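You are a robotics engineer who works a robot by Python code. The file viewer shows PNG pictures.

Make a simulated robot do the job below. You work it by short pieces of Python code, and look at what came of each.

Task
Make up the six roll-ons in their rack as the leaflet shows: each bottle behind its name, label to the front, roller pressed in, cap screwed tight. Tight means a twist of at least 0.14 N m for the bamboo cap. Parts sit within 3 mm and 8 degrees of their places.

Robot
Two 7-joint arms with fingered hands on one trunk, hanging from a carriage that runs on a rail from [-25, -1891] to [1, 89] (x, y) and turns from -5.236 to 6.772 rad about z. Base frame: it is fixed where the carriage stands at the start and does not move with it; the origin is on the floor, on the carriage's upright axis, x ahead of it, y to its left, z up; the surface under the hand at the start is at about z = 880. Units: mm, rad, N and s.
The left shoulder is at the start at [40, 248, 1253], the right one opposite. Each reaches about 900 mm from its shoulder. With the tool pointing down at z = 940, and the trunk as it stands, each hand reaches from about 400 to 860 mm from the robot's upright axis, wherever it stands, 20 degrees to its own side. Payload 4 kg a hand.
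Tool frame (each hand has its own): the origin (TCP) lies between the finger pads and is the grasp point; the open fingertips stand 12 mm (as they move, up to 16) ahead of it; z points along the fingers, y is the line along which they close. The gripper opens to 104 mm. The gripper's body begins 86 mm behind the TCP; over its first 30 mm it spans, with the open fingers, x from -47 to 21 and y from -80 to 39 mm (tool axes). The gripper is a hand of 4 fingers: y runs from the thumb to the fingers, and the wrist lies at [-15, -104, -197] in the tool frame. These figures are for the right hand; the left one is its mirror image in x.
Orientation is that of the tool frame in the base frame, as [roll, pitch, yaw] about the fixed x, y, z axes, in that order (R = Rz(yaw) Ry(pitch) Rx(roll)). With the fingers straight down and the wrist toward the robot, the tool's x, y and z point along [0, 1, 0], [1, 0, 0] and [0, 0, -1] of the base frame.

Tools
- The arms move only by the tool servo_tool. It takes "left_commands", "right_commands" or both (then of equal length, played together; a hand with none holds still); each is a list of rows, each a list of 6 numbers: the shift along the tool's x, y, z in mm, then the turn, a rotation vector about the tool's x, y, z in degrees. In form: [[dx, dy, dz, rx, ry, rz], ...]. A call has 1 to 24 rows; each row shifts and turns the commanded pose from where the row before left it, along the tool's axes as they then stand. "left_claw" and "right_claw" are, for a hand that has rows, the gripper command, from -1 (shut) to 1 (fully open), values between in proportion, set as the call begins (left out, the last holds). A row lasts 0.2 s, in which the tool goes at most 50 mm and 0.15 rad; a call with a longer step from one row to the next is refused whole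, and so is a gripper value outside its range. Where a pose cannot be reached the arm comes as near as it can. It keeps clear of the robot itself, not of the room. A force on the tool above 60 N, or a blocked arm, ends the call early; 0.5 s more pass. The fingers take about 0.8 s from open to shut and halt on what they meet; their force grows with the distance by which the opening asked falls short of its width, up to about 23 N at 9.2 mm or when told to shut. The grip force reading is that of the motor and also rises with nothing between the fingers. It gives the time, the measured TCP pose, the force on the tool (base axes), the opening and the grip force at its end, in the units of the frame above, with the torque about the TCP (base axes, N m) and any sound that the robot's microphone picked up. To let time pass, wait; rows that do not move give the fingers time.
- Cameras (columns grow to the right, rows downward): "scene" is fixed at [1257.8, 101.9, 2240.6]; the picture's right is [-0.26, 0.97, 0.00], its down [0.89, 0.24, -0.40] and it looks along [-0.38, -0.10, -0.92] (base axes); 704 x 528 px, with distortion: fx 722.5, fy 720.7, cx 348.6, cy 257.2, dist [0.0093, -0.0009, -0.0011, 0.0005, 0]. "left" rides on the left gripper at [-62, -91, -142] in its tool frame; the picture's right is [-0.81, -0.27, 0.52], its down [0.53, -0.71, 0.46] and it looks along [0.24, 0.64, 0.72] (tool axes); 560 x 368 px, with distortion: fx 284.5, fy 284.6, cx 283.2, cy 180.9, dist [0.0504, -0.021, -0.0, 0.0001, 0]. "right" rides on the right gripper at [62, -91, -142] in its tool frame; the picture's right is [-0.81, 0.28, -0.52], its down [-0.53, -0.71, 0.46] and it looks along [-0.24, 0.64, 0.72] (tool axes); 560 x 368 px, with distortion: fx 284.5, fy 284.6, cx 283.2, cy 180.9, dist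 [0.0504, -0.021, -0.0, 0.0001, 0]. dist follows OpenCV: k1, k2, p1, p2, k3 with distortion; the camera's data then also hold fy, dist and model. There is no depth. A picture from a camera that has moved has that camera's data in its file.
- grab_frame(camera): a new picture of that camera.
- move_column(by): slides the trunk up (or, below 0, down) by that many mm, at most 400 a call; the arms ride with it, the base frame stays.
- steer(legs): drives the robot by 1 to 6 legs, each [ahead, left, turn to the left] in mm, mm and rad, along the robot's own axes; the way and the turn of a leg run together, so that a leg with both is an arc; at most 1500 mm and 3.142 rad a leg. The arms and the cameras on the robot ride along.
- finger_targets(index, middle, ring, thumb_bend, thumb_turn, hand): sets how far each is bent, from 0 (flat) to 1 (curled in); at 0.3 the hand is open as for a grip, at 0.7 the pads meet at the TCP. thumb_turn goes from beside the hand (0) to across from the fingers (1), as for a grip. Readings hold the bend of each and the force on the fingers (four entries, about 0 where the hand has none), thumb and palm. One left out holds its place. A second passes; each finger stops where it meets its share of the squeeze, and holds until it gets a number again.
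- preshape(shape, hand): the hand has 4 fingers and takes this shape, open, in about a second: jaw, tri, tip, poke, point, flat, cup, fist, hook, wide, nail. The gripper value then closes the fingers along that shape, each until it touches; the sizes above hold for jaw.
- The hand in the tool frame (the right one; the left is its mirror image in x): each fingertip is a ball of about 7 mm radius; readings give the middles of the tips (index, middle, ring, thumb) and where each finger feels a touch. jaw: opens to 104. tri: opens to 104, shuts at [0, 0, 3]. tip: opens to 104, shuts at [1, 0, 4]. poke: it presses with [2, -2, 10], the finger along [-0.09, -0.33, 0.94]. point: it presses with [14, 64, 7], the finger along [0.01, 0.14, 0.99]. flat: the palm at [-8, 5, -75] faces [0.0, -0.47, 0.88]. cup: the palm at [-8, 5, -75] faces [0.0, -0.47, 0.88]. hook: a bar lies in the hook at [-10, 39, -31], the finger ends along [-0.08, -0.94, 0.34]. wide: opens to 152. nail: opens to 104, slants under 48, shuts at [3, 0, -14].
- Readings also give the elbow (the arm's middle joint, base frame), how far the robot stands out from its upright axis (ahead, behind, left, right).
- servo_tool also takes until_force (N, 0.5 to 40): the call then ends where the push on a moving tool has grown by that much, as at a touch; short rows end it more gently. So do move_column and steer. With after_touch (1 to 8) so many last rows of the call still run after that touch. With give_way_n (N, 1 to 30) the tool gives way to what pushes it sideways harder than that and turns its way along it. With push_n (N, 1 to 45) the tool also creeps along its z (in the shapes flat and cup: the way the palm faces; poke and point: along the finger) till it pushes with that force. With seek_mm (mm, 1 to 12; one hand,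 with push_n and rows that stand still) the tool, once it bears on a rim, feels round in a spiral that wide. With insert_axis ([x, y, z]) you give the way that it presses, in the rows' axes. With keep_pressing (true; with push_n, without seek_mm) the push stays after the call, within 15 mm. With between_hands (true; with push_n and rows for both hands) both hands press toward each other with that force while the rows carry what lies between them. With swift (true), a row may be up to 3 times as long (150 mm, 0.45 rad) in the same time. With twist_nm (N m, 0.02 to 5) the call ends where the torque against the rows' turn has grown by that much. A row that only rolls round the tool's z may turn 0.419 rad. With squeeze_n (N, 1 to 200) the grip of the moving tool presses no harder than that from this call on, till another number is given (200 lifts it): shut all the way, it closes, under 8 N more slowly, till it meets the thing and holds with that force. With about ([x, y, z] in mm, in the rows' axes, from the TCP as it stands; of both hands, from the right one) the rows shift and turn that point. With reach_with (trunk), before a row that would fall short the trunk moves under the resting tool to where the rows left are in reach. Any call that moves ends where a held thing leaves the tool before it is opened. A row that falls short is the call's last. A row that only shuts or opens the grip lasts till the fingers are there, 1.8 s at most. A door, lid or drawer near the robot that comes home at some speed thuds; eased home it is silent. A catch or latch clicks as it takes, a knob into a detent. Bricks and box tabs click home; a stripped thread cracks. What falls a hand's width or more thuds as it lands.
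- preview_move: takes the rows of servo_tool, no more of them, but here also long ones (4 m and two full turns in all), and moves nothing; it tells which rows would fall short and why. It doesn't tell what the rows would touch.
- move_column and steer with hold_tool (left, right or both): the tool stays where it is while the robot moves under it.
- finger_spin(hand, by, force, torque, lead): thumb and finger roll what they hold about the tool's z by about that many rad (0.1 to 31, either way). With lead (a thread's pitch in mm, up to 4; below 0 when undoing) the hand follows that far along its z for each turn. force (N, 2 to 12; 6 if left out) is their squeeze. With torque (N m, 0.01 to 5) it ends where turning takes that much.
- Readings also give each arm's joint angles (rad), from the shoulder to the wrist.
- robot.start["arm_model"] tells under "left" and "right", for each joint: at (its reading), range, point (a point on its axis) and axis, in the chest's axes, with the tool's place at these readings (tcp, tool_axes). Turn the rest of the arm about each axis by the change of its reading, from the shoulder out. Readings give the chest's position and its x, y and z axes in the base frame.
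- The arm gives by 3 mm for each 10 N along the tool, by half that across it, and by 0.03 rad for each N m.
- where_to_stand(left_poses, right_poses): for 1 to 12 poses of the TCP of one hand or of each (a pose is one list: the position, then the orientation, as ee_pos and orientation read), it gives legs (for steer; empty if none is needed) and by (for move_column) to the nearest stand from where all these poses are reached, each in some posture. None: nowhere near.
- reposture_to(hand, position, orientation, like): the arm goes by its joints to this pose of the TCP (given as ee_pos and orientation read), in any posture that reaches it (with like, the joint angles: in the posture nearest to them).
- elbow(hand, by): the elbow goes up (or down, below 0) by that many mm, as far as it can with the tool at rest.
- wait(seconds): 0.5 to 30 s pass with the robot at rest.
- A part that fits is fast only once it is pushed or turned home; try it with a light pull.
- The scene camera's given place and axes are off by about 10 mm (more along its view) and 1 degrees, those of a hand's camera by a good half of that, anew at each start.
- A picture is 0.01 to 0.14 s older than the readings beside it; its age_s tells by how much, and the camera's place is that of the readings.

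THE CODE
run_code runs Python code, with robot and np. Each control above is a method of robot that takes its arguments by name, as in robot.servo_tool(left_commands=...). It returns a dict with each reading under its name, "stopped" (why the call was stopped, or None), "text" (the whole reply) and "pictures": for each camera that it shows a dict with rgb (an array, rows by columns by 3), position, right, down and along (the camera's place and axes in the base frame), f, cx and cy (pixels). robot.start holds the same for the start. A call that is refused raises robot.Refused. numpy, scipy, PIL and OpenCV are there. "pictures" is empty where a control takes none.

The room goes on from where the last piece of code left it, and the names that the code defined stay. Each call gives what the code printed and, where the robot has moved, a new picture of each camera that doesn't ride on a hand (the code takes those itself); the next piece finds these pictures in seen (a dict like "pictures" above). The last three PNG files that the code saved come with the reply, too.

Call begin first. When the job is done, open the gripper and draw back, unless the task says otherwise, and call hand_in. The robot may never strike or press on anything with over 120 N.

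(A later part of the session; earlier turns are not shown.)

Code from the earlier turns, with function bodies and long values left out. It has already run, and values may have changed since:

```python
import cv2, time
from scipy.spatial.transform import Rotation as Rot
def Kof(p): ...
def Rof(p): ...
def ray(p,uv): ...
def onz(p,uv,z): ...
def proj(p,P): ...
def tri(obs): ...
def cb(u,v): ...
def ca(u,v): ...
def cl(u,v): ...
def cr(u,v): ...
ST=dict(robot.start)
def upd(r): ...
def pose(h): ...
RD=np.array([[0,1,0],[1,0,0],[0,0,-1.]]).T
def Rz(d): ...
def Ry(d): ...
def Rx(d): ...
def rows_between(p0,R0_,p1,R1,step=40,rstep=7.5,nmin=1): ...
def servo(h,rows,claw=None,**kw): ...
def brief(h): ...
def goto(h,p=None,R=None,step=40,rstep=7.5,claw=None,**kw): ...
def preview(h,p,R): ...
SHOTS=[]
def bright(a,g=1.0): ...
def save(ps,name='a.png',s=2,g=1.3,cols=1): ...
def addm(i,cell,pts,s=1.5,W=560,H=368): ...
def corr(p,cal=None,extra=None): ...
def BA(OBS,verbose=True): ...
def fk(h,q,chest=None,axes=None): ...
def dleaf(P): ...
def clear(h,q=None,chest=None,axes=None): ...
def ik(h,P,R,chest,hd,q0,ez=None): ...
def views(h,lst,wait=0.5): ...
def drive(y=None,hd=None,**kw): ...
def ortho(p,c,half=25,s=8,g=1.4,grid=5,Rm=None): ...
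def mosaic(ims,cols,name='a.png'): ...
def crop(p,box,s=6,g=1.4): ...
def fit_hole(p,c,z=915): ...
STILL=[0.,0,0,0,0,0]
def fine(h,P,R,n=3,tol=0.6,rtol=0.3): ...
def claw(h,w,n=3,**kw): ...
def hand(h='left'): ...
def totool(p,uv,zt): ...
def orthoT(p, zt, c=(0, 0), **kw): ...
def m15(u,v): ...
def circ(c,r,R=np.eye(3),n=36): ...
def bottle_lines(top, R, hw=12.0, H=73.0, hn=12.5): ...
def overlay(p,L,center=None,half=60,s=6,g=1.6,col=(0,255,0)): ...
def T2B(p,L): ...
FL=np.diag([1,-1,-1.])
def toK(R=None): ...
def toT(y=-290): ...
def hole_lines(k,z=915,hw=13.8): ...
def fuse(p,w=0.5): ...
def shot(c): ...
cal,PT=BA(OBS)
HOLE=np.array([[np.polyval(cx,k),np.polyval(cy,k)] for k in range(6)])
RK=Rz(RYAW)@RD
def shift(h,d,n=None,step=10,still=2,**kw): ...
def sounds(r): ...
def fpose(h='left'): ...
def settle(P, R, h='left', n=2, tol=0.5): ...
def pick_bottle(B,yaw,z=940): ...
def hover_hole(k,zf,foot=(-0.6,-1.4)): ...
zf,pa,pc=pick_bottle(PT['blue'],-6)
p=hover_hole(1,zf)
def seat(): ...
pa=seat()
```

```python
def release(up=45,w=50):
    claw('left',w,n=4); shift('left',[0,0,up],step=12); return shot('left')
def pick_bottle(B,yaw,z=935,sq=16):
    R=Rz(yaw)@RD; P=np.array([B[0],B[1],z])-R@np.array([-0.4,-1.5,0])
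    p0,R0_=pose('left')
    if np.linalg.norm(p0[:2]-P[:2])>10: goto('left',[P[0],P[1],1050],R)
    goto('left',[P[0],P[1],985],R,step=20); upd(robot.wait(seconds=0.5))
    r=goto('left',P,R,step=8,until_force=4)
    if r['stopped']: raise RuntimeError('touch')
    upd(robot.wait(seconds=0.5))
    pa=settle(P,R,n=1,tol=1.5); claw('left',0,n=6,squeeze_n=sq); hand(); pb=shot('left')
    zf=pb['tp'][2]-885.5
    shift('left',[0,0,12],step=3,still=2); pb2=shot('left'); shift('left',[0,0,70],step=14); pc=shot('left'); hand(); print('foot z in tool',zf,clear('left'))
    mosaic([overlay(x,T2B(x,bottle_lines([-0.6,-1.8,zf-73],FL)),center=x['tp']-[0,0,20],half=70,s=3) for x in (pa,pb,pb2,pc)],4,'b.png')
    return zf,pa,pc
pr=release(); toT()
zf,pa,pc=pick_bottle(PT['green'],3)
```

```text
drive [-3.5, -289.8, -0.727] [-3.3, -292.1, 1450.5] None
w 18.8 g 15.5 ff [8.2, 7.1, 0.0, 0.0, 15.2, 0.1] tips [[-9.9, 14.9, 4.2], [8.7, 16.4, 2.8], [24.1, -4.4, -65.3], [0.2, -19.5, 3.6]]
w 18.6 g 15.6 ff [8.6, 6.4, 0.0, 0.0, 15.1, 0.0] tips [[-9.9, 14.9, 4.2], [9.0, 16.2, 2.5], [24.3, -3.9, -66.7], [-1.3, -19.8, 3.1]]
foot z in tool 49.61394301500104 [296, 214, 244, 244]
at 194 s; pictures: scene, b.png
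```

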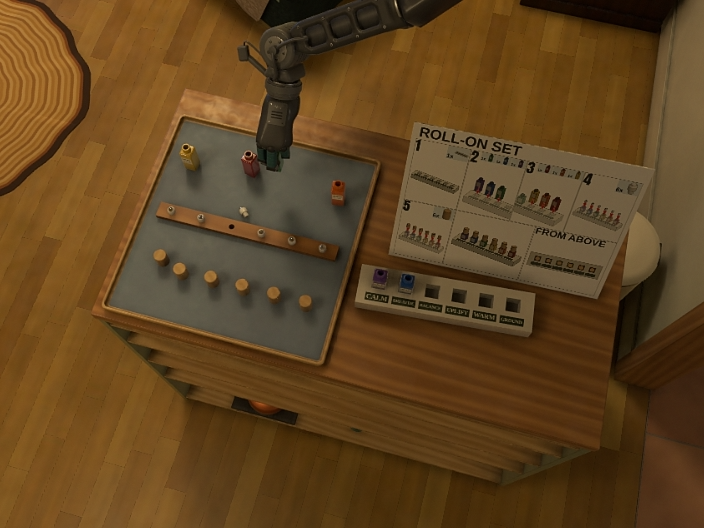

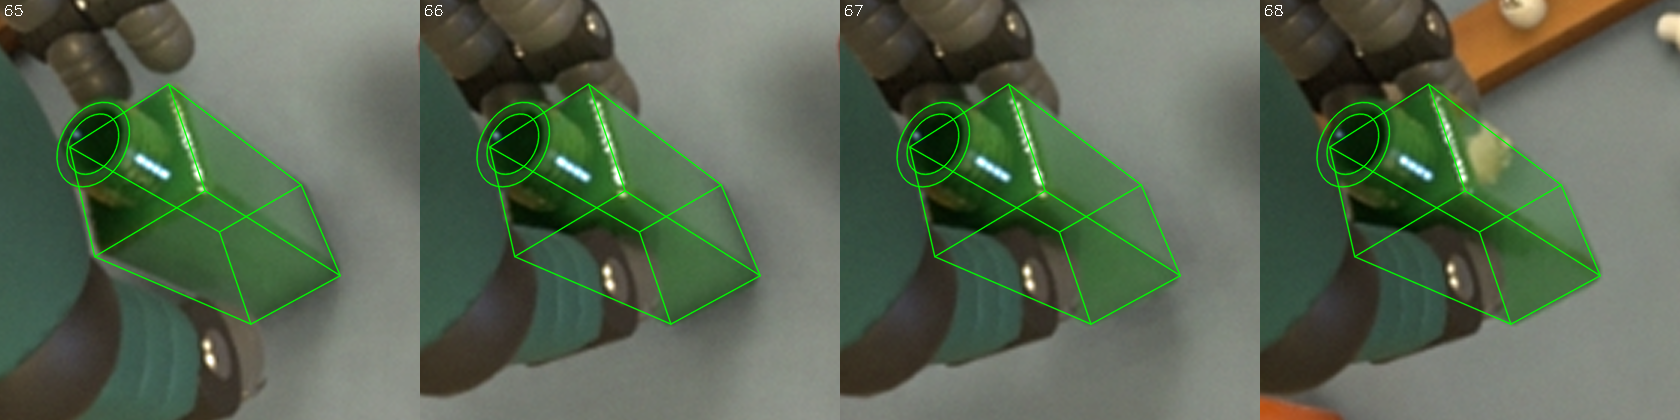

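```python
def hover_hole(k,zf,foot=(-0.7,-1.8)):
    P=np.array([*HOLE[k],915+6])-RK@np.array([*foot,zf])
    goto('left',[P[0],P[1],1060],RK,step=30); goto('left',P+[0,0,12],RK,step=15); upd(robot.wait(seconds=0.5)); p=settle(P,RK,n=1); print(p['tp']-P,clear('left'))
    mosaic([cv2.resize(overlay(p,T2B(p,bottle_lines([*foot,zf-73],FL))+hole_lines(k),center=p['tp']-[0,0,25],half=70,s=5),(500,500)),orthoT(p,zf,s=10),orthoT(p,p['tp'][2]-915,s=10)],3)
    return p
toK(); p=hover_hole(2,zf)
```

```text
drive [-3.0, 44.3, -0.728] [0.3, 42.0, 1449.6] None
[239, 177, 181, 181]
[-0.12  0.96 -0.4 ] [219, 94, 116, 122]
at 204 s; pictures: scene, a.png
```

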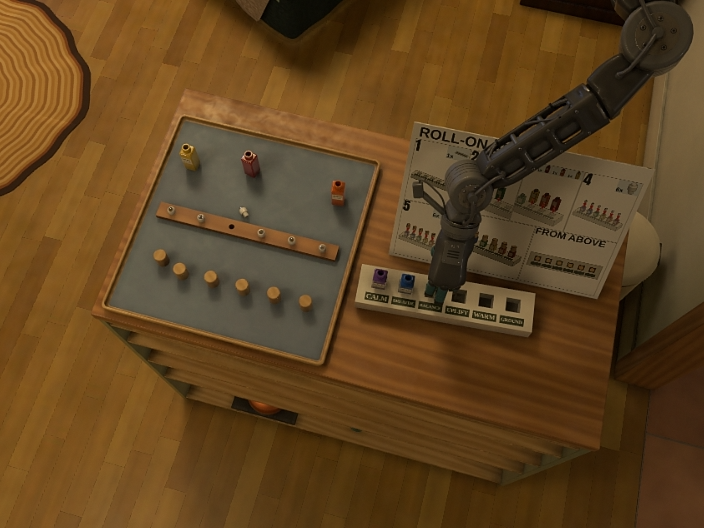

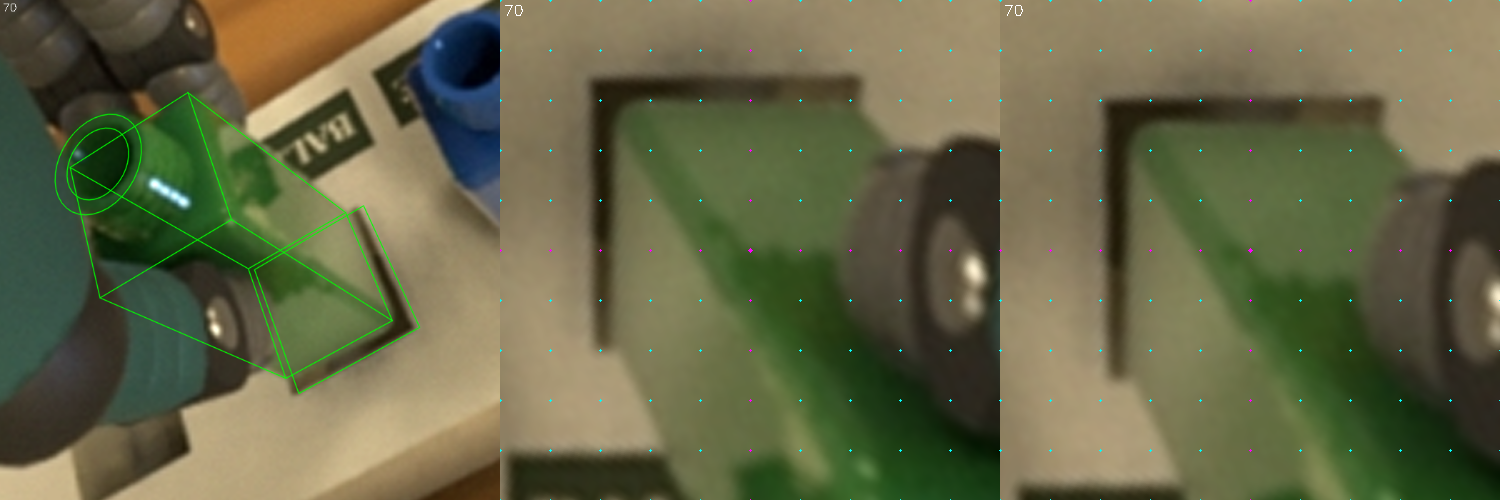

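```python
def tshift(d,still=2,**kw): return servo('left',[[*map(float,d),0,0,0]]+[STILL]*still,**kw)
def finish_bottle(d,zf):
    tshift([d[0],d[1],0]); pa=seat(); zb=pa['tp'][2]-zf; print('foot z',zb)
    if zb>896: raise RuntimeError('not seated')
    return release()
pr=finish_bottle((0.6,1.2),zf); toT()
zf,pa,pc=pick_bottle(PT['yellow'],-1.5); save(pr,s=1.5)
```

```text
left p [767.4 156.3 964.7] rpy [-3.135, 0.0, 1.632] F [0.4, -0.5, 0.4] T [0.03, 0.03, 0.02] w 18.7 g 16.2 elb [442.0, 376.9, 1336.8] stop stopped in row 5 (left hand): the force on the tool changed by as much as was asked; the commanded pose now lies on the row's line, as far along as the tool got
stopped in row 5 (left hand): the force on the tool changed by as much as was asked; the commanded pose now lies on the row's line, as far along as the tool got [215, 90, 112, 118]
foot z 914.7497011535261
Traceback (most recent call last):
  File "code34", line 7, in <module>
    pr=finish_bottle((0.6,1.2),zf); toT()
  File "code34", line 5, in finish_bottle
    if zb>896: raise RuntimeError('not seated')
               ^^^^^^^^^^^^^^^^^^^^^^^^^^^^^^^^
RuntimeError: not seated
at 206 s; pictures: scene
```

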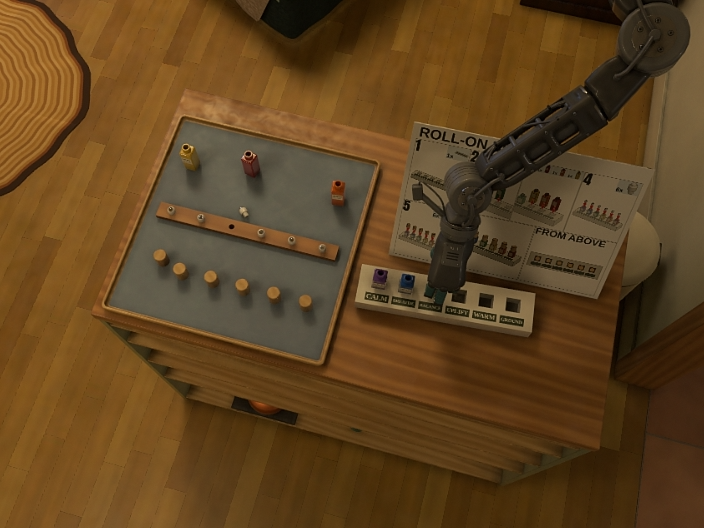

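```python
def look_hole(k,zf,foot=(-0.7,-1.8)):
    p=shot('left'); print(p['tp'])
    mosaic([cv2.resize(overlay(p,T2B(p,bottle_lines([*foot,zf-73],FL))+hole_lines(k),center=p['tp']-[0,0,25],half=70,s=5),(500,500)),orthoT(p,zf,s=10),orthoT(p,p['tp'][2]-915,s=10)],3)
    return p
p=look_hole(2,zf)
```

```text
[766.89 156.72 964.36]
at 206 s; pictures: a.png
```

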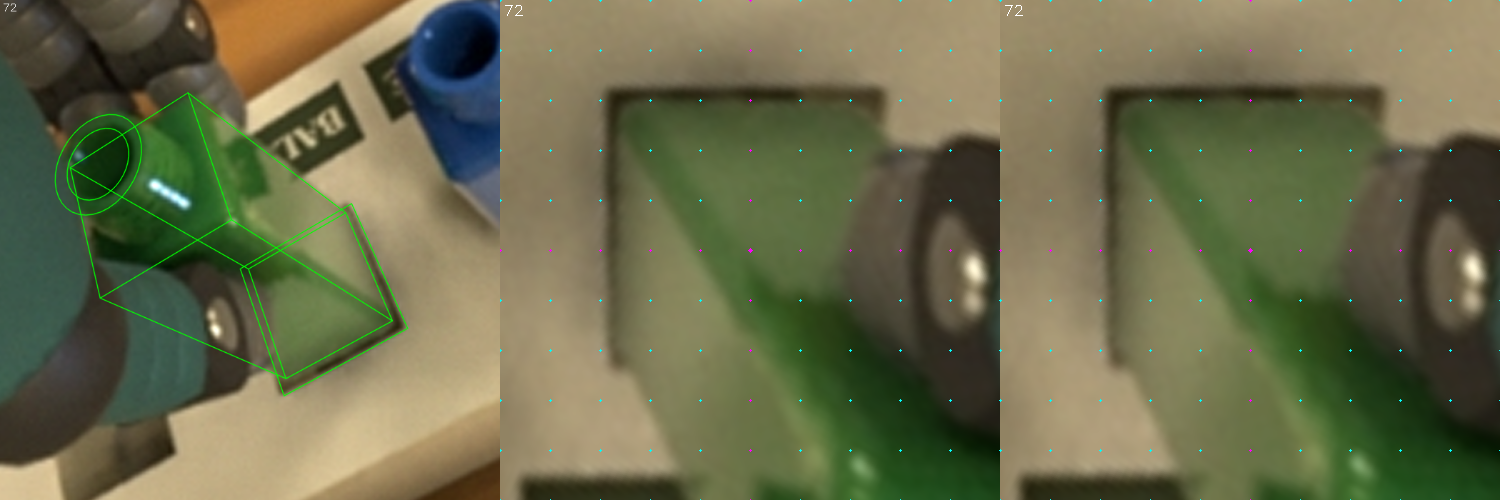

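```python
tshift([0,0,-1.5]); tshift([-0.3,-0.8,0]); p=look_hole(2,zf); pa=seat(); print(pa['tp'][2]-zf)
```

```text
[766.3  157.14 964.73]
left p [765.6 157.  942. ] rpy [-3.134, 0.0, 1.629] F [-0.6, -0.1, -0.1] T [0.01, -0.02, 0.03] w 18.8 g 16.0 elb [444.8, 372.5, 1323.7] stop stopped in row 13 (left hand): the force on the tool changed by as much as was asked; the commanded pose now lies on the row's line, as far along as the tool got
stopped in row 13 (left hand): the force on the tool changed by as much as was asked; the commanded pose now lies on the row's line, as far along as the tool got [203, 75, 101, 107]
893.1791748775438
at 211 s; pictures: scene, a.png
```

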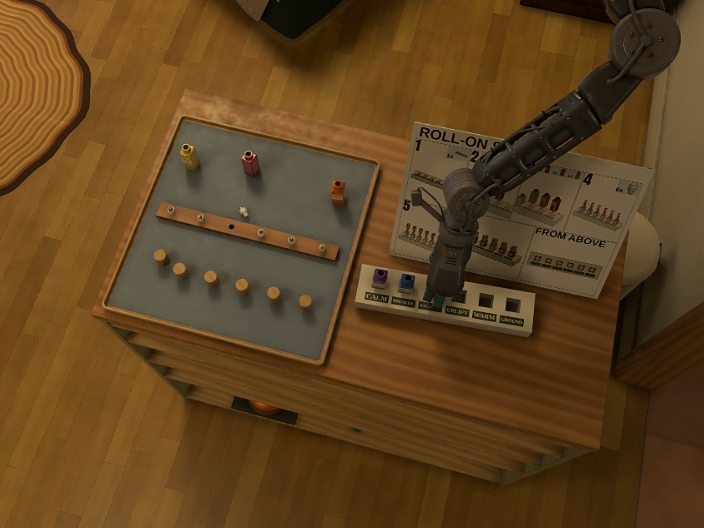

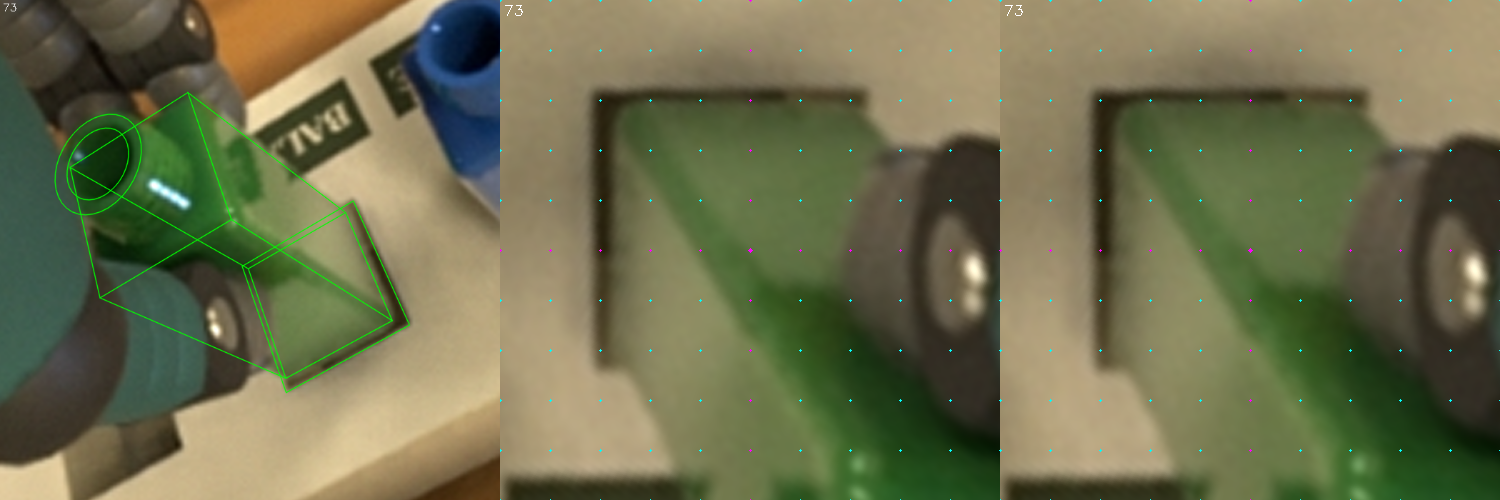

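```python
pr=release(); toT()
zf,pa,pc=pick_bottle(PT['yellow'],-1.5); save(pr,s=1.5)
```

```text
drive [-8.6, -291.3, -0.722] [-3.5, -294.5, 1448.8] None
w 18.0 g 15.9 ff [10.0, 6.0, 0.1, 0.0, 16.2, 0.0] tips [[-9.4, 15.3, 4.7], [9.4, 17.0, 4.3], [25.1, -5.2, -66.3], [-0.9, -19.8, 2.9]]
w 18.0 g 16.2 ff [9.9, 6.1, 0.0, 0.0, 16.1, 0.0] tips [[-9.4, 15.3, 4.7], [9.4, 17.0, 4.3], [25.1, -5.2, -66.3], [-0.9, -19.8, 2.9]]
foot z in tool 49.794559823809095 [184, 184, 431, 431]
at 232 s; pictures: scene, b.png, a.png
```

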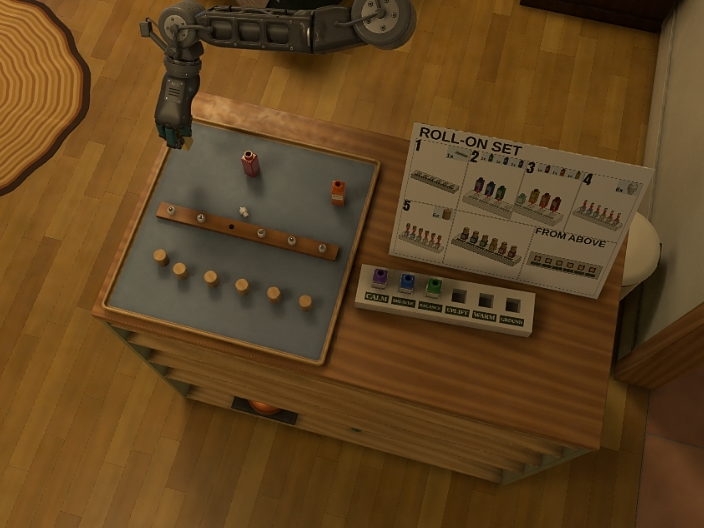

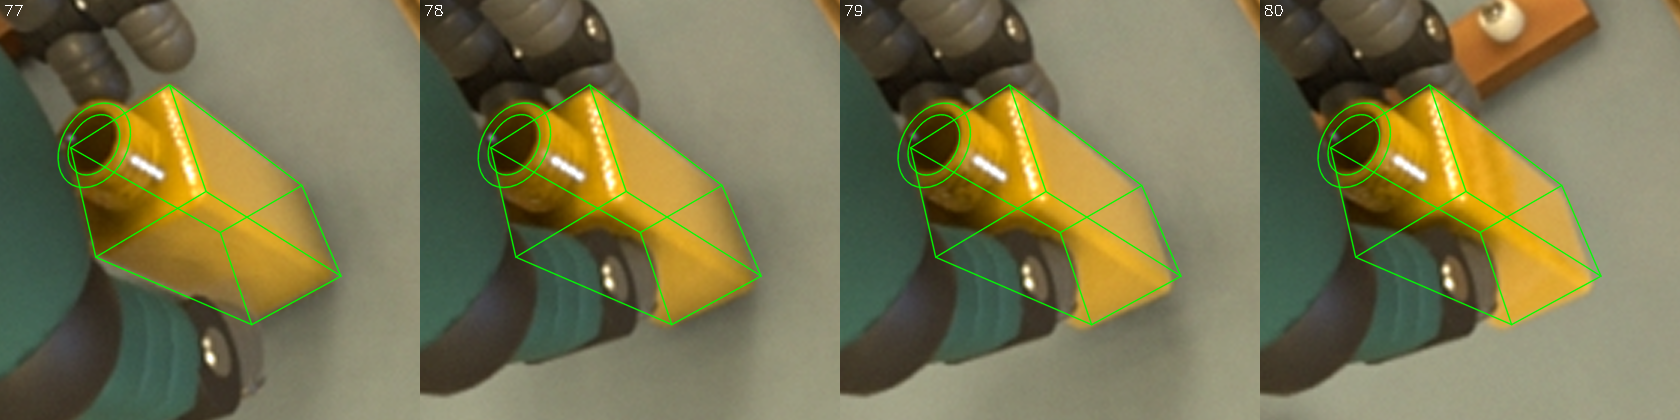

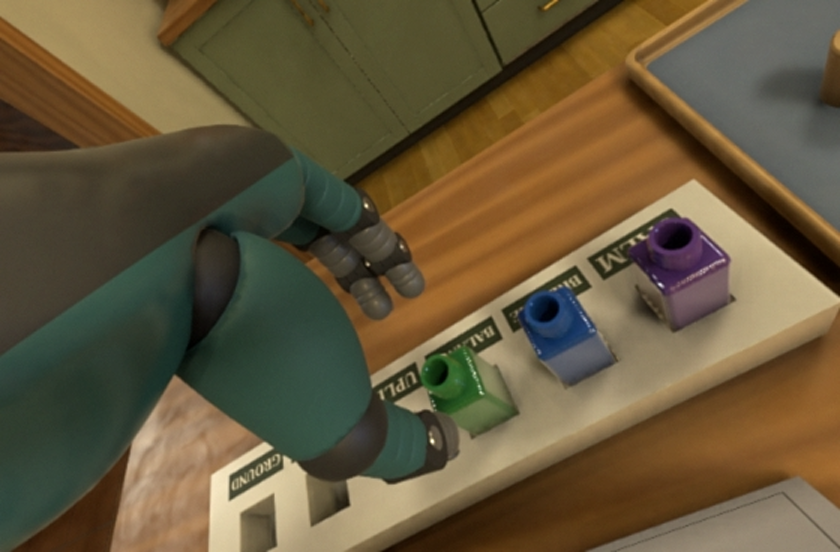

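```python
def elbow_ok(zmin=1340):
    z=ST['left_elbow'][2]
    if z<zmin: upd(robot.elbow(hand='left',by=float(zmin+20-z))); print('elbow raised',z,ST['left_elbow'])
def toK(R=None,y=40):
    p,R0_=pose('left'); R=RK if R is None else R
    if p[2]<1020: goto('left',[p[0],p[1],1020],R0_,step=20)
    goto('left',[765,-240,1090],R,step=30); elbow_ok(); drive(y); print(clear('left'))
def toT(y=-290):
    p,R0_=pose('left')
    goto('left',[p[0],p[1],max(p[2],1050)],R0_,step=20); goto('left',[770,100,1090],RK); elbow_ok(); drive(y)
toK(); p=hover_hole(3,zf,foot=(0.5,-2.5))
```

```text
drive [1.0, 43.0, -0.728] [-0.0, 42.2, 1449.7] None
[232, 174, 180, 181]
[ 0.91  1.13 -0.25] [244, 94, 110, 117]
at 243 s; pictures: scene, a.png
```

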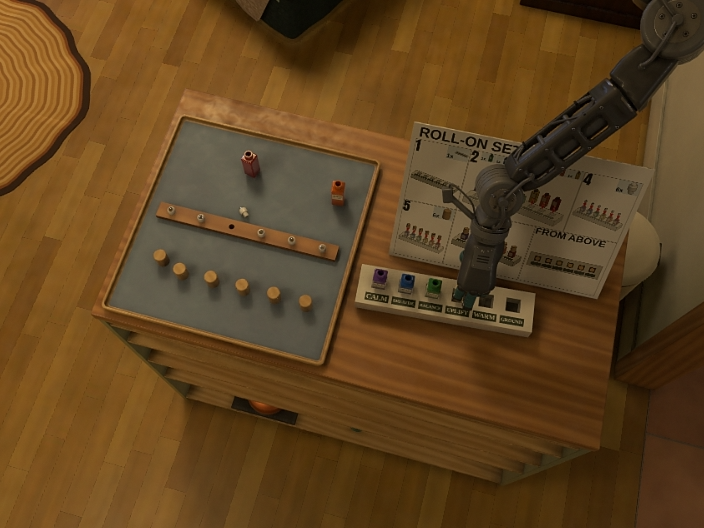

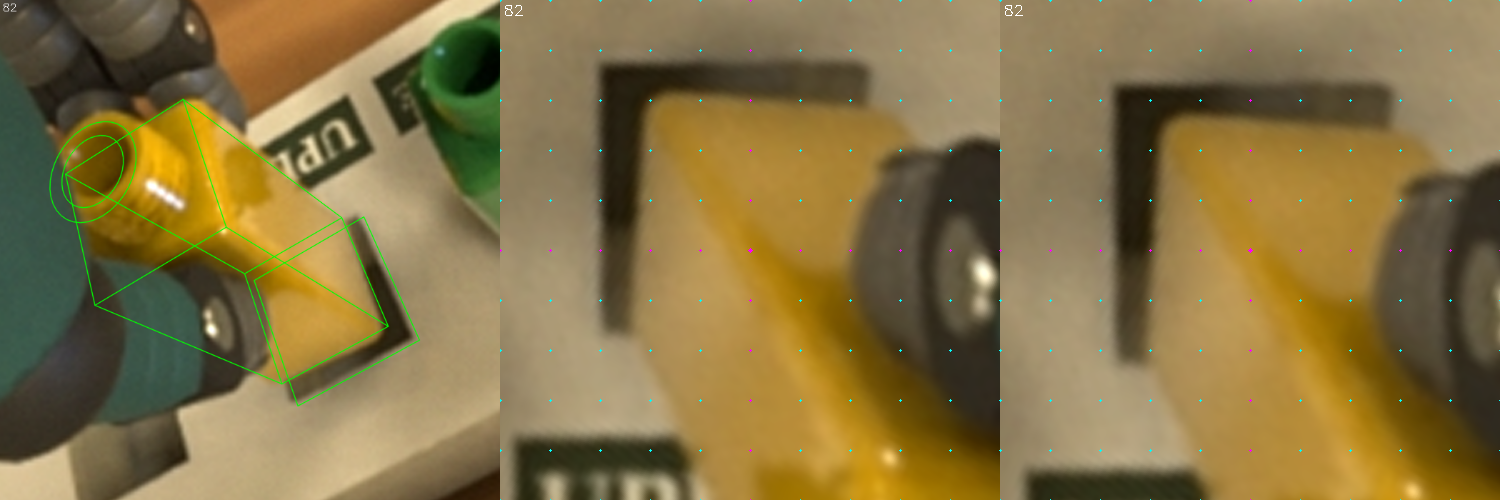

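```python
servo('left',[[-0.25,0.05,1,0,0,-2]]*2+[STILL]*2); p=look_hole(3,zf,foot=(1,-2.8))
```

```text
[762.97 205.85 968.51]
at 244 s; pictures: scene, a.png
```

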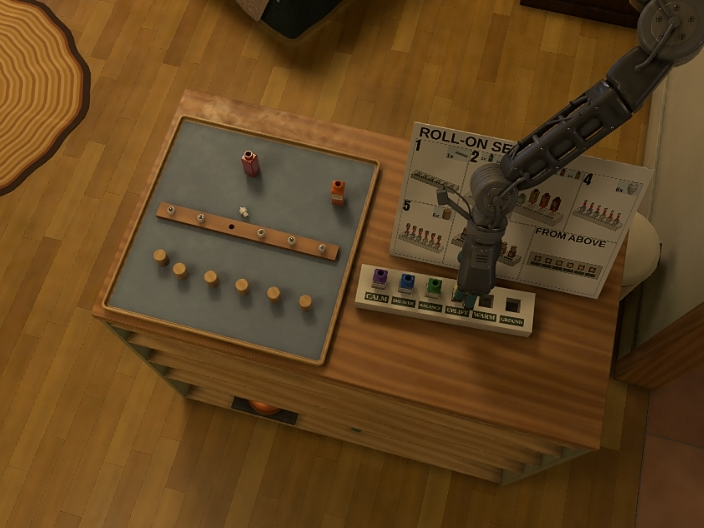

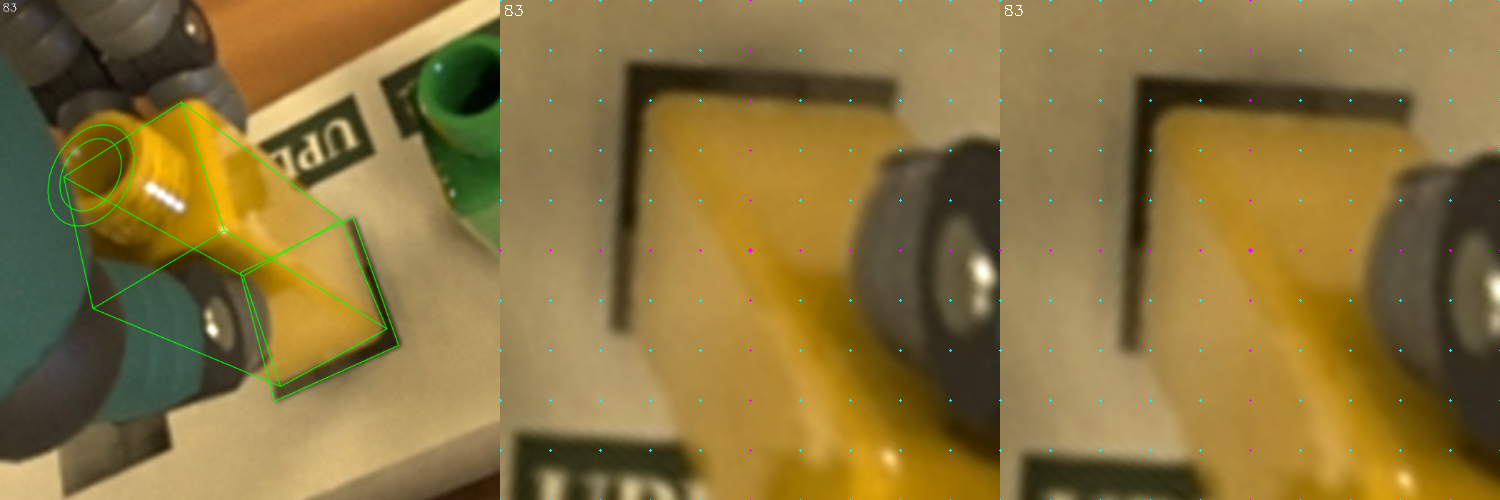

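```python
def finish_bottle(d,zf):
    if np.hypot(*d)>0.1: tshift([d[0],d[1],0])
    cur=np.zeros(2)
    for o in [(0,0),(0.7,-0.7),(-0.7,-0.7),(-0.7,0.7),(0.9,0.9)]:
        if o!=(0,0): tshift([0,0,-2]); tshift([*(np.array(o)-cur),0]); cur=np.array(o)
        pa=seat(); zb=pa['tp'][2]-zf; print('foot z',zb)
        if zb<897: return release()
    raise RuntimeError('not seated')
pr=finish_bottle((0.2,-0.2),zf); toT()
B=PT['orange']; goto('left',[700,-90,1090],Rz(6)@RD); goto('left',[B[0],B[1],1060],Rz(6)@RD); print(clear('left')); brief('left'); save(pr,s=1.5)
p=shot('left'); cam=p['position']; print('cam',cam,dleaf(cam-[0,0,125]))
```

```text
left p [763.1 205.9 942.9] rpy [3.139, 0.003, 1.702] F [-0.4, -0.1, 0.3] T [-0.04, 0.01, -0.01] w 17.9 g 15.8 elb [435.5, 391.8, 1343.4] stop stopped in row 16 (left hand): the force on the tool changed by as much as was asked; the commanded pose now lies on the row's line, as far along as the tool got
stopped in row 16 (left hand): the force on the tool changed by as much as was asked; the commanded pose now lies on the row's line, as far along as the tool got [222, 74, 95, 102]
foot z 893.0225375792913
drive [-4.5, -293.9, -0.732] [-3.4, -293.3, 1449.8] None
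[426, 171, 136, 128]
left p [ 603.4  -72.3 1059.9] rpy [-3.137, -0.003, 1.673] F [-0.7, -0.3, 0.2] T [0.01, 0.0, -0.01] w 50.0 g 0.1 elb [389.1, 107.9, 1544.1] stop None
cam [ 520.03 -144.89 1201.89] [205.24]
at 259 s; pictures: scene, a.png
```

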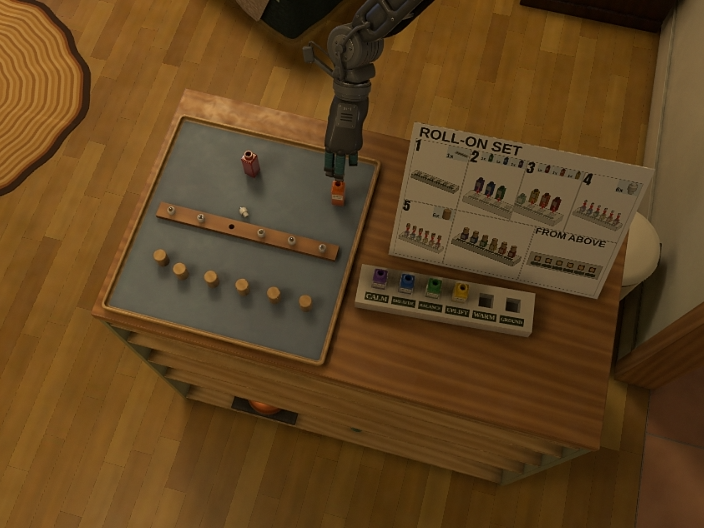

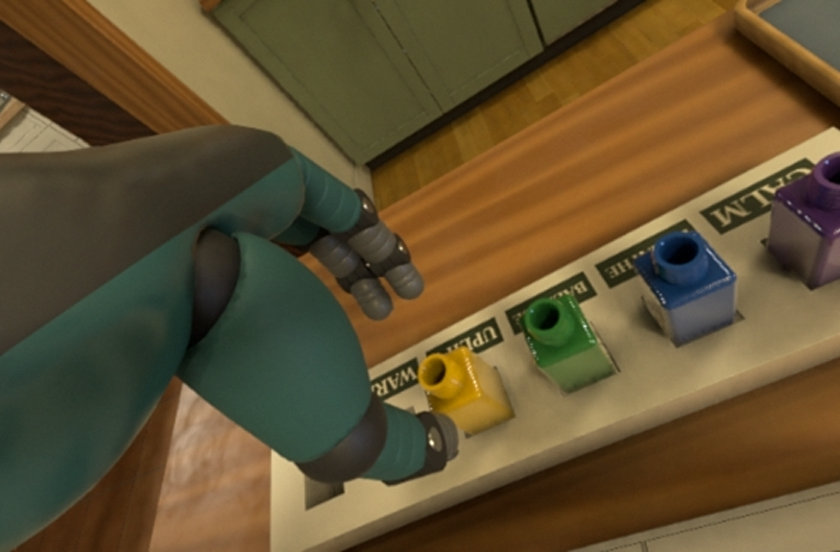

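```python
zf,pa,pc=pick_bottle(PT['orange'],6)
def face(p,c,yaw,half=18,s=12,g=1.6):
    n=Rz(yaw)@[1,0,0]; ex=Rz(yaw)@[0,1,0]
    return ortho(p,np.array([c[0],c[1],c[2]])+12.2*n,half=half,s=s,g=g,grid=0,Rm=(ex,np.array([0,0,-1.])))
mosaic([face(SHOTS[i],[*PT['red'][:2],922],165.5) for i in (15,77,80,41)],4)
```

```text
w 20.4 g 16.1 ff [7.1, 6.5, 0.1, 0.0, 13.7, 0.0] tips [[-9.2, 16.4, 3.9], [9.5, 16.6, 4.1], [24.3, -5.3, -65.1], [-1.0, -20.1, 3.2]]
w 20.1 g 15.6 ff [7.2, 6.5, 0.0, 0.1, 13.6, 0.0] tips [[-9.2, 16.4, 3.9], [9.0, 15.7, 3.3], [25.0, -4.3, -64.7], [-0.3, -20.2, 2.8]]
foot z in tool 49.75768197836828 [384, 149, 123, 123]
at 270 s; pictures: scene, b.png, a.png
```

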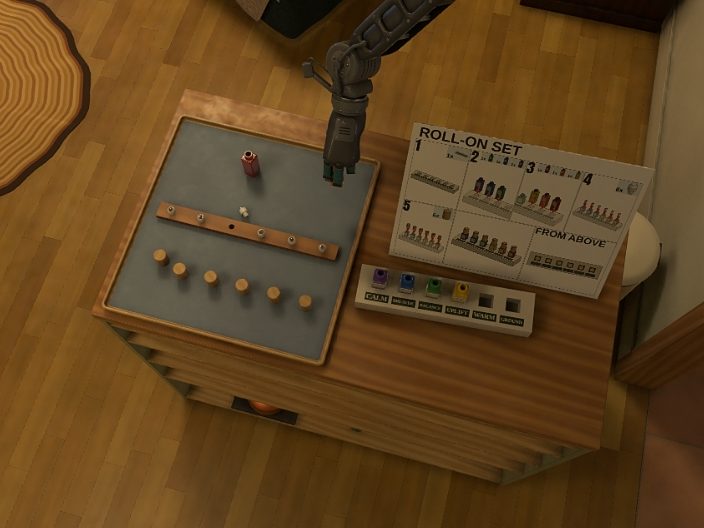

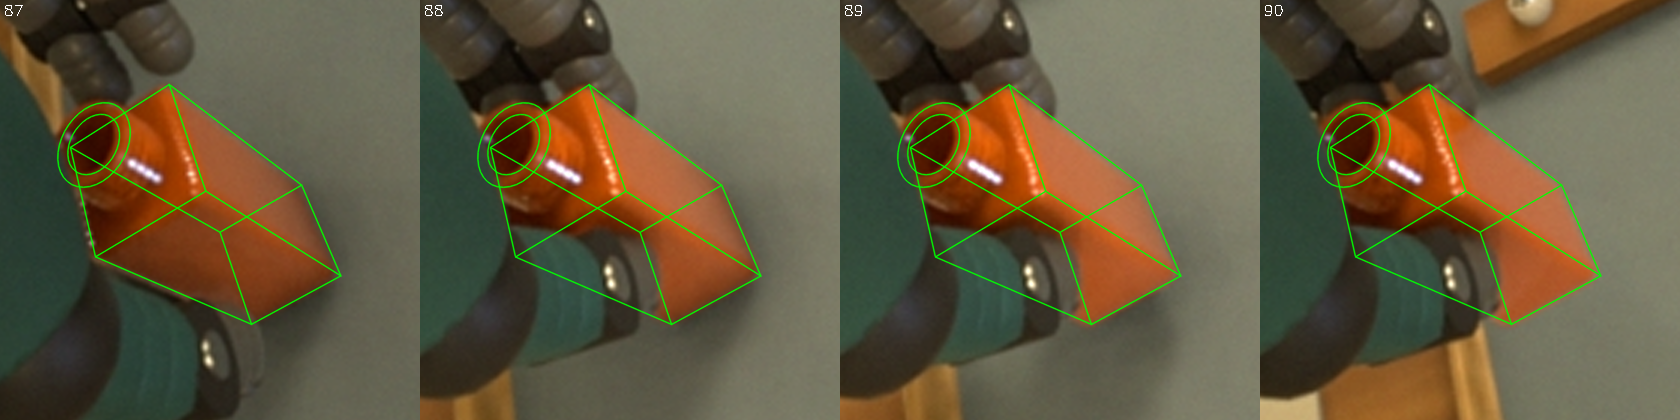

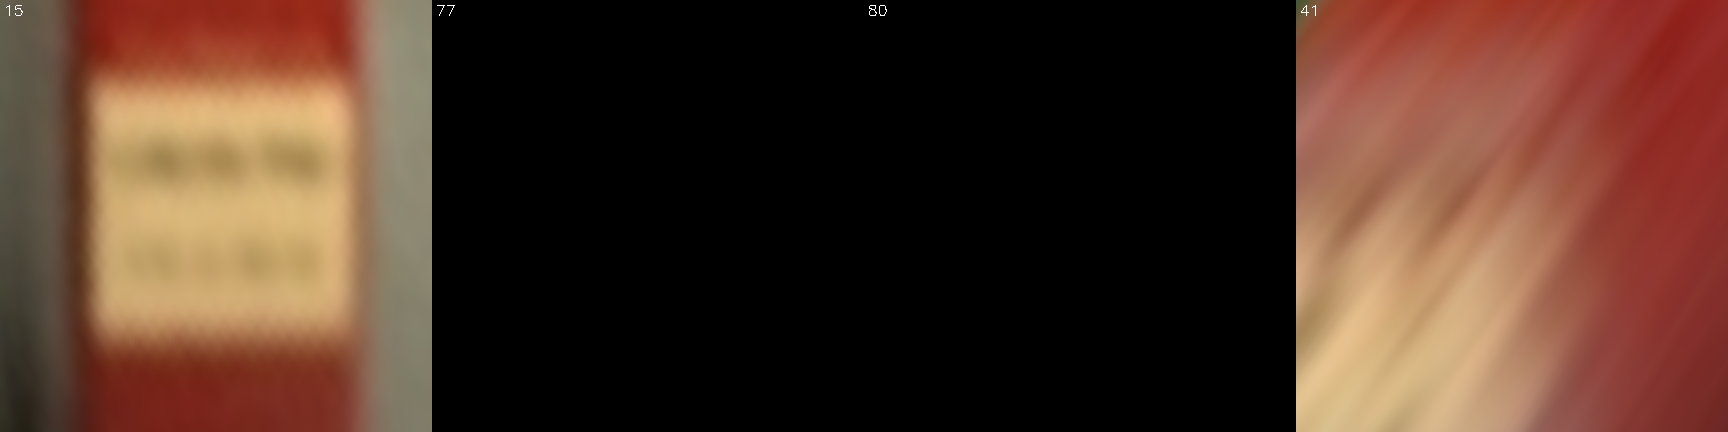

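```python
goto('left',[560,-200,1020],Rz(0)@RD,step=25); goto('left',[530,-210,990],Rz(0)@Ry(-10)@RD,step=25); upd(robot.wait(seconds=0.5)); p=shot('left'); brief('left')
mosaic([face(p,[*PT['red'][:2],922],165.5)],1,'b.png')
goto('left',[560,-200,1040],RD,step=25)
toK(); p=hover_hole(4,zf,foot=(0.3,-1.8))
```

```text
left p [ 528.7 -210.8  989.2] rpy [2.968, 0.004, 1.571] F [-0.2, 0.6, -0.9] T [-0.04, 0.01, 0.02] w 20.9 g 16.1 elb [423.9, 84.9, 1379.5] stop None
drive [0.7, 43.8, -0.724] [-0.0, 44.4, 1450.1] None
[240, 178, 183, 184]
[-1.27 -0.27 -0.52] [272, 96, 108, 114]
at 285 s; pictures: scene, b.png, a.png
```

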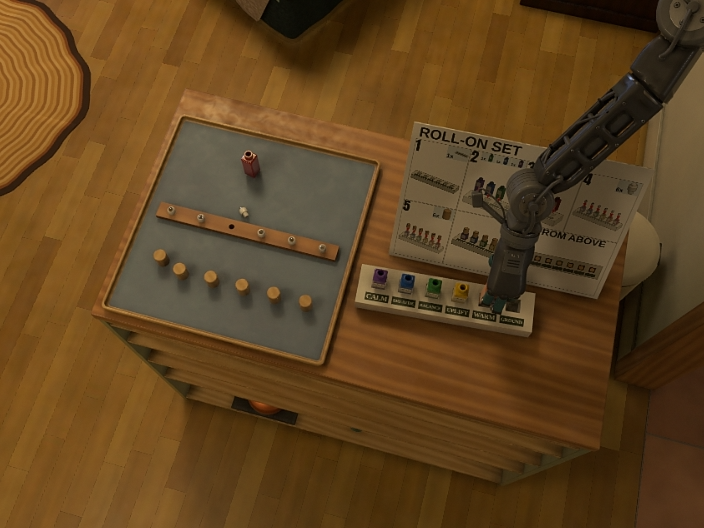

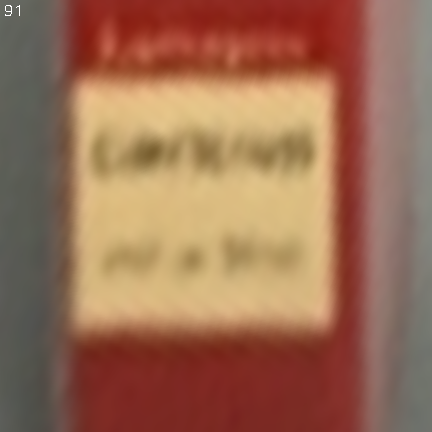

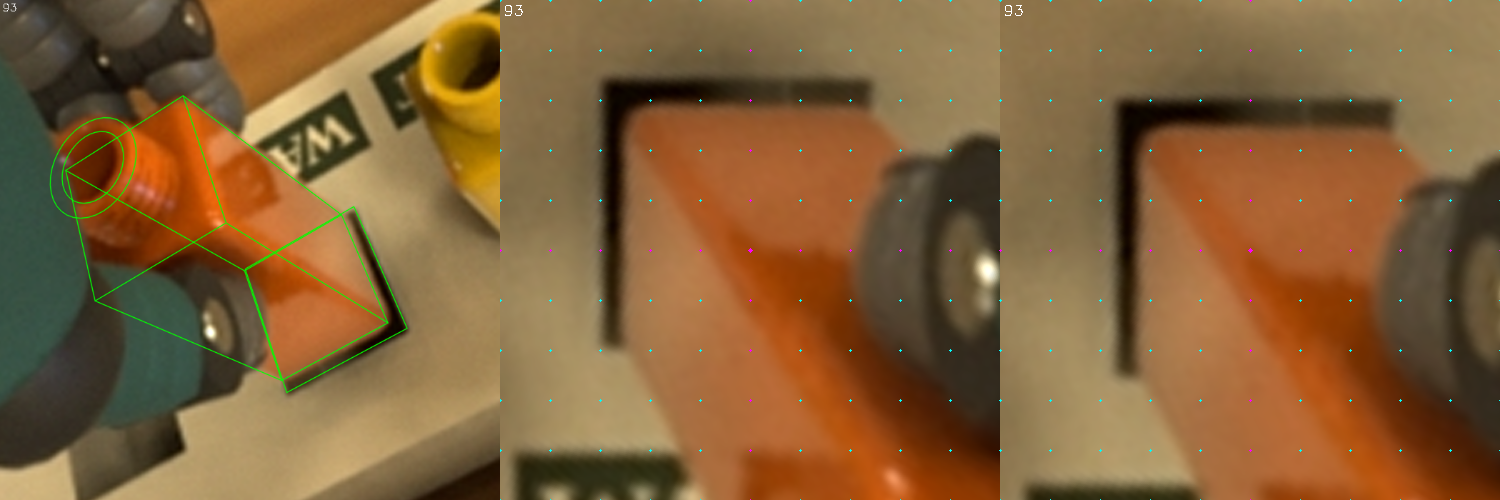

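```python
pr=finish_bottle((0.8,0.7),zf); toT()
B=PT['red']; goto('left',[B[0],B[1],1030],Rz(0)@RD); brief('left'); print(ST['left_joint angles'],sounds(ST))
for a in (-76,87): print(a,robot.preview_move(left_commands=[[0,0,0,0,0,a/6]]*6+[[0,0,95,0,0,0]])['text'])
save(pr,s=1.5)
```

```text
left p [759.9 259.8 943. ] rpy [-3.141, 0.0, 1.642] F [-0.4, -0.5, 0.5] T [0.01, -0.01, 0.0] w 20.2 g 16.1 elb [435.2, 410.8, 1374.9] stop stopped in row 17 (left hand): the force on the tool changed by as much as was asked; the commanded pose now lies on the row's line, as far along as the tool got
stopped in row 17 (left hand): the force on the tool changed by as much as was asked; the commanded pose now lies on the row's line, as far along as the tool got [251, 79, 94, 101]
foot z 892.8604195572865
drive [-5.6, -283.5, -0.727] [-4.1, -285.7, 1449.8] None
left p [ 585.1 -263.9 1028.8] rpy [3.14, 0.003, 1.571] F [-0.2, -0.2, -0.1] T [-0.01, 0.03, 0.0] w 50.2 g 0.0 elb [435.7, 72.0, 1367.0] stop None
[0.335, 1.344, -0.934, 2.117, 0.363, -1.248, 1.752] ["left joints allow a turn about the tool's z of: [0.873, -1.571]"]
-76 every row is in reach
left fingertips at the last pose, as now bent (base frame): [[600.0, -237.0, 931.0], [583.0, -233.0, 931.0], [558.0, -267.0, 991.0], [576.0, -298.0, 932.0]]
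87 every row is in reach
left fingertips at the last pose, as now bent (base frame): [[577.0, -299.0, 931.0], [595.0, -298.0, 931.0], [608.0, -258.0, 991.0], [582.0, -233.0, 932.0]]
at 300 s; pictures: scene, a.png
```

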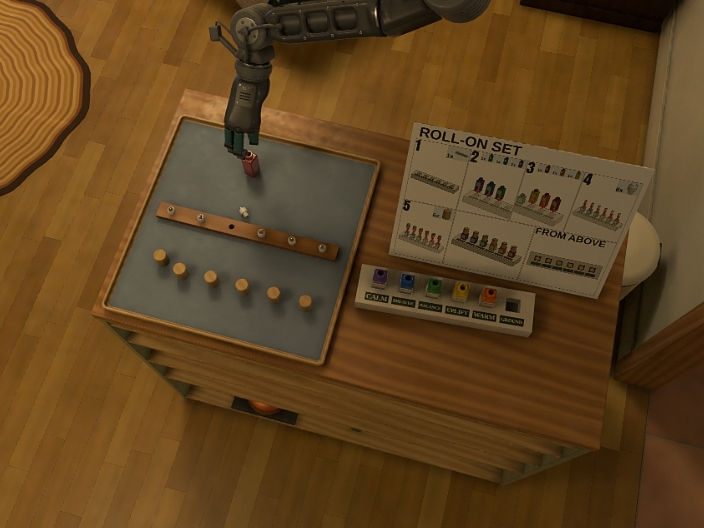

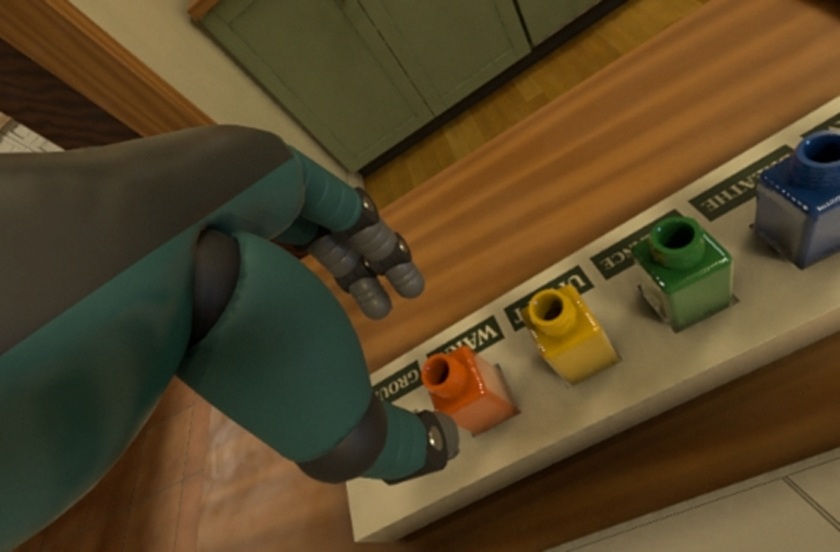

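```python
goto('left',[B[0],B[1],1030],Rz(38)@RD); print(clear('left')); goto('left',[B[0],B[1],1030],Rz(75.5)@RD); brief('left'); print(clear('left'),ST['left_joint angles'])
zf,pa,pc=pick_bottle(PT['red'],75.5); brief('left')
print(robot.preview_move(left_commands=[[0,0,0,0,0,161.7/12]]*12+[[0,0,80,0,0,0]])['text'])
```

```text
[190, 189, 357, 340]
left p [ 582.5 -267.8 1029.9] rpy [3.139, 0.002, 2.886] F [-0.3, -0.2, 0.4] T [0.03, 0.01, -0.02] w 50.2 g 0.1 elb [460.4, -28.4, 1295.1] stop None
[191, 191, 387, 350] [0.637, 0.967, -1.004, 1.759, 0.775, -2.012, 2.686]
w 20.5 g 16.1 ff [7.1, 7.1, 0.0, 0.0, 14.2, 0.1] tips [[-8.9, 16.5, 4.6], [7.9, 16.8, 4.3], [24.4, -5.6, -64.5], [1.1, -20.4, 3.3]]
w 20.5 g 15.9 ff [7.1, 7.1, 0.0, 0.0, 14.0, 0.0] tips [[-8.9, 16.5, 4.6], [7.9, 16.8, 4.3], [25.0, -3.8, -66.6], [1.1, -20.4, 3.3]]
foot z in tool 48.622570261713236 [190, 190, 382, 346]
left p [ 582.4 -264.5 1017.9] rpy [-3.138, -0.008, 2.893] F [0.3, -0.3, -0.3] T [-0.01, 0.03, 0.02] w 20.5 g 15.9 elb [460.3, -27.4, 1294.0] stop None
every row is in reach
left fingertips at the last pose, as now bent (base frame): [[576.0, -282.0, 933.0], [592.0, -281.0, 933.0], [608.0, -260.0, 1003.0], [583.0, -246.0, 934.0]]
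at 315 s; pictures: scene, b.png
```

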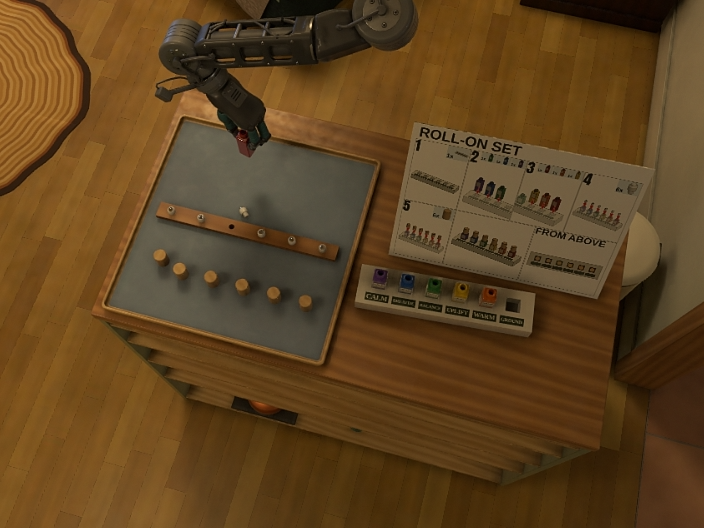

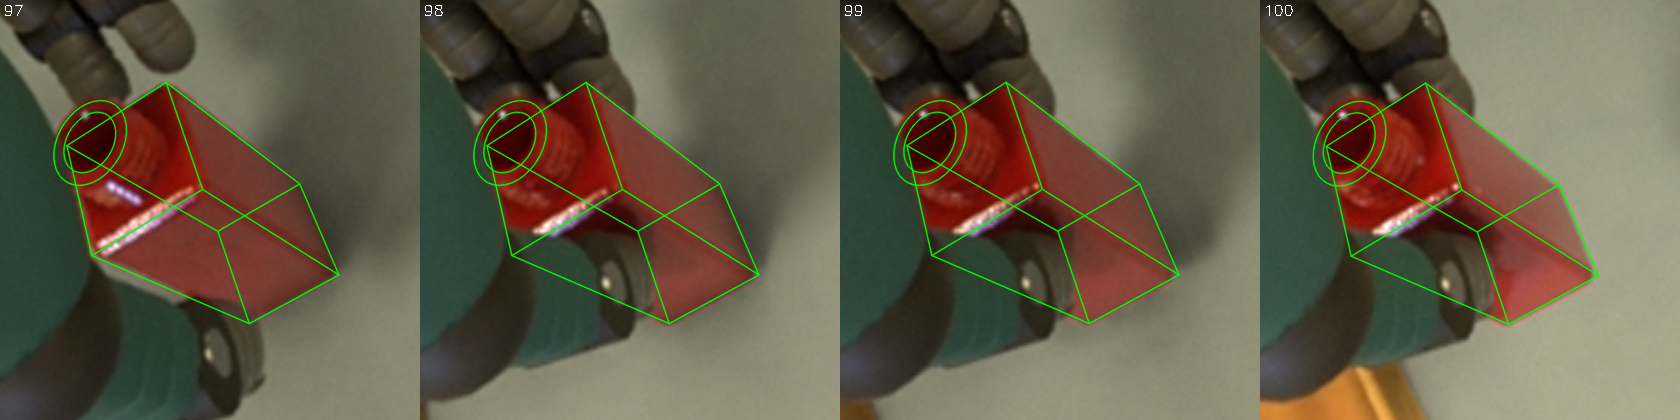

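```python
for a in (35,-5,-45,-86.2):
    goto('left',[600,-290,1018],Rz(a)@RD); print(a,clear('left'),ST['left_joint angles'],ST['left_elbow'])
R=Rz(-86.2)@RD
goto('left',[600,-290,945],R,step=15); settle([600,-290,943],R,n=1)
r=shift('left',[0,0,-14],step=1.5,until_force=2.5); brief('left'); print(r['stopped'],clear('left'))
pa=shot('left'); print(pa['tp'][2]-zf)
if r['stopped'] and abs(pa['tp'][2]-zf-885.5)<3:
    RB=pa['tp']+pa['tR']@[-0.2,-1.8,0]; pr=release(up=60); print(RB)
    mosaic([ortho(pr,[RB[0],RB[1],z]) for z in (958.5,946)],2)
```

```text
35 [202, 202, 373, 361] [0.689, 1.079, -1.189, 1.888, 0.524, -1.677, 2.183] [462.4, -4.4, 1320.9]
-5 [240, 216, 322, 322] [0.642, 1.304, -1.248, 2.026, 0.377, -1.157, 1.717] [449.3, 49.9, 1366.6]
-45 [277, 208, 267, 282] [0.658, 1.445, -1.29, 1.963, 0.565, -0.567, 1.004] [438.0, 77.9, 1398.3]
-86.2 [270, 197, 258, 281] [0.749, 1.41, -1.314, 1.738, 1.859, -0.508, -0.794] [445.6, 66.2, 1395.7]
left p [ 600.  -290.6  934.4] rpy [3.139, -0.001, 0.066] F [-1.0, -0.7, 0.1] T [0.0, 0.01, 0.0] w 19.5 g 16.0 elb [453.0, 41.0, 1354.9] stop stopped in row 8 (left hand): the force on the tool changed by as much as was asked; the commanded pose now lies on the row's line, as far along as the tool got
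stopped in row 8 (left hand): the force on the tool changed by as much as was asked; the commanded pose now lies on the row's line, as far along as the tool got [229, 158, 241, 272]
885.9294114235856
[ 599.79 -288.9   934.55]
at 330 s; pictures: scene, a.png
```

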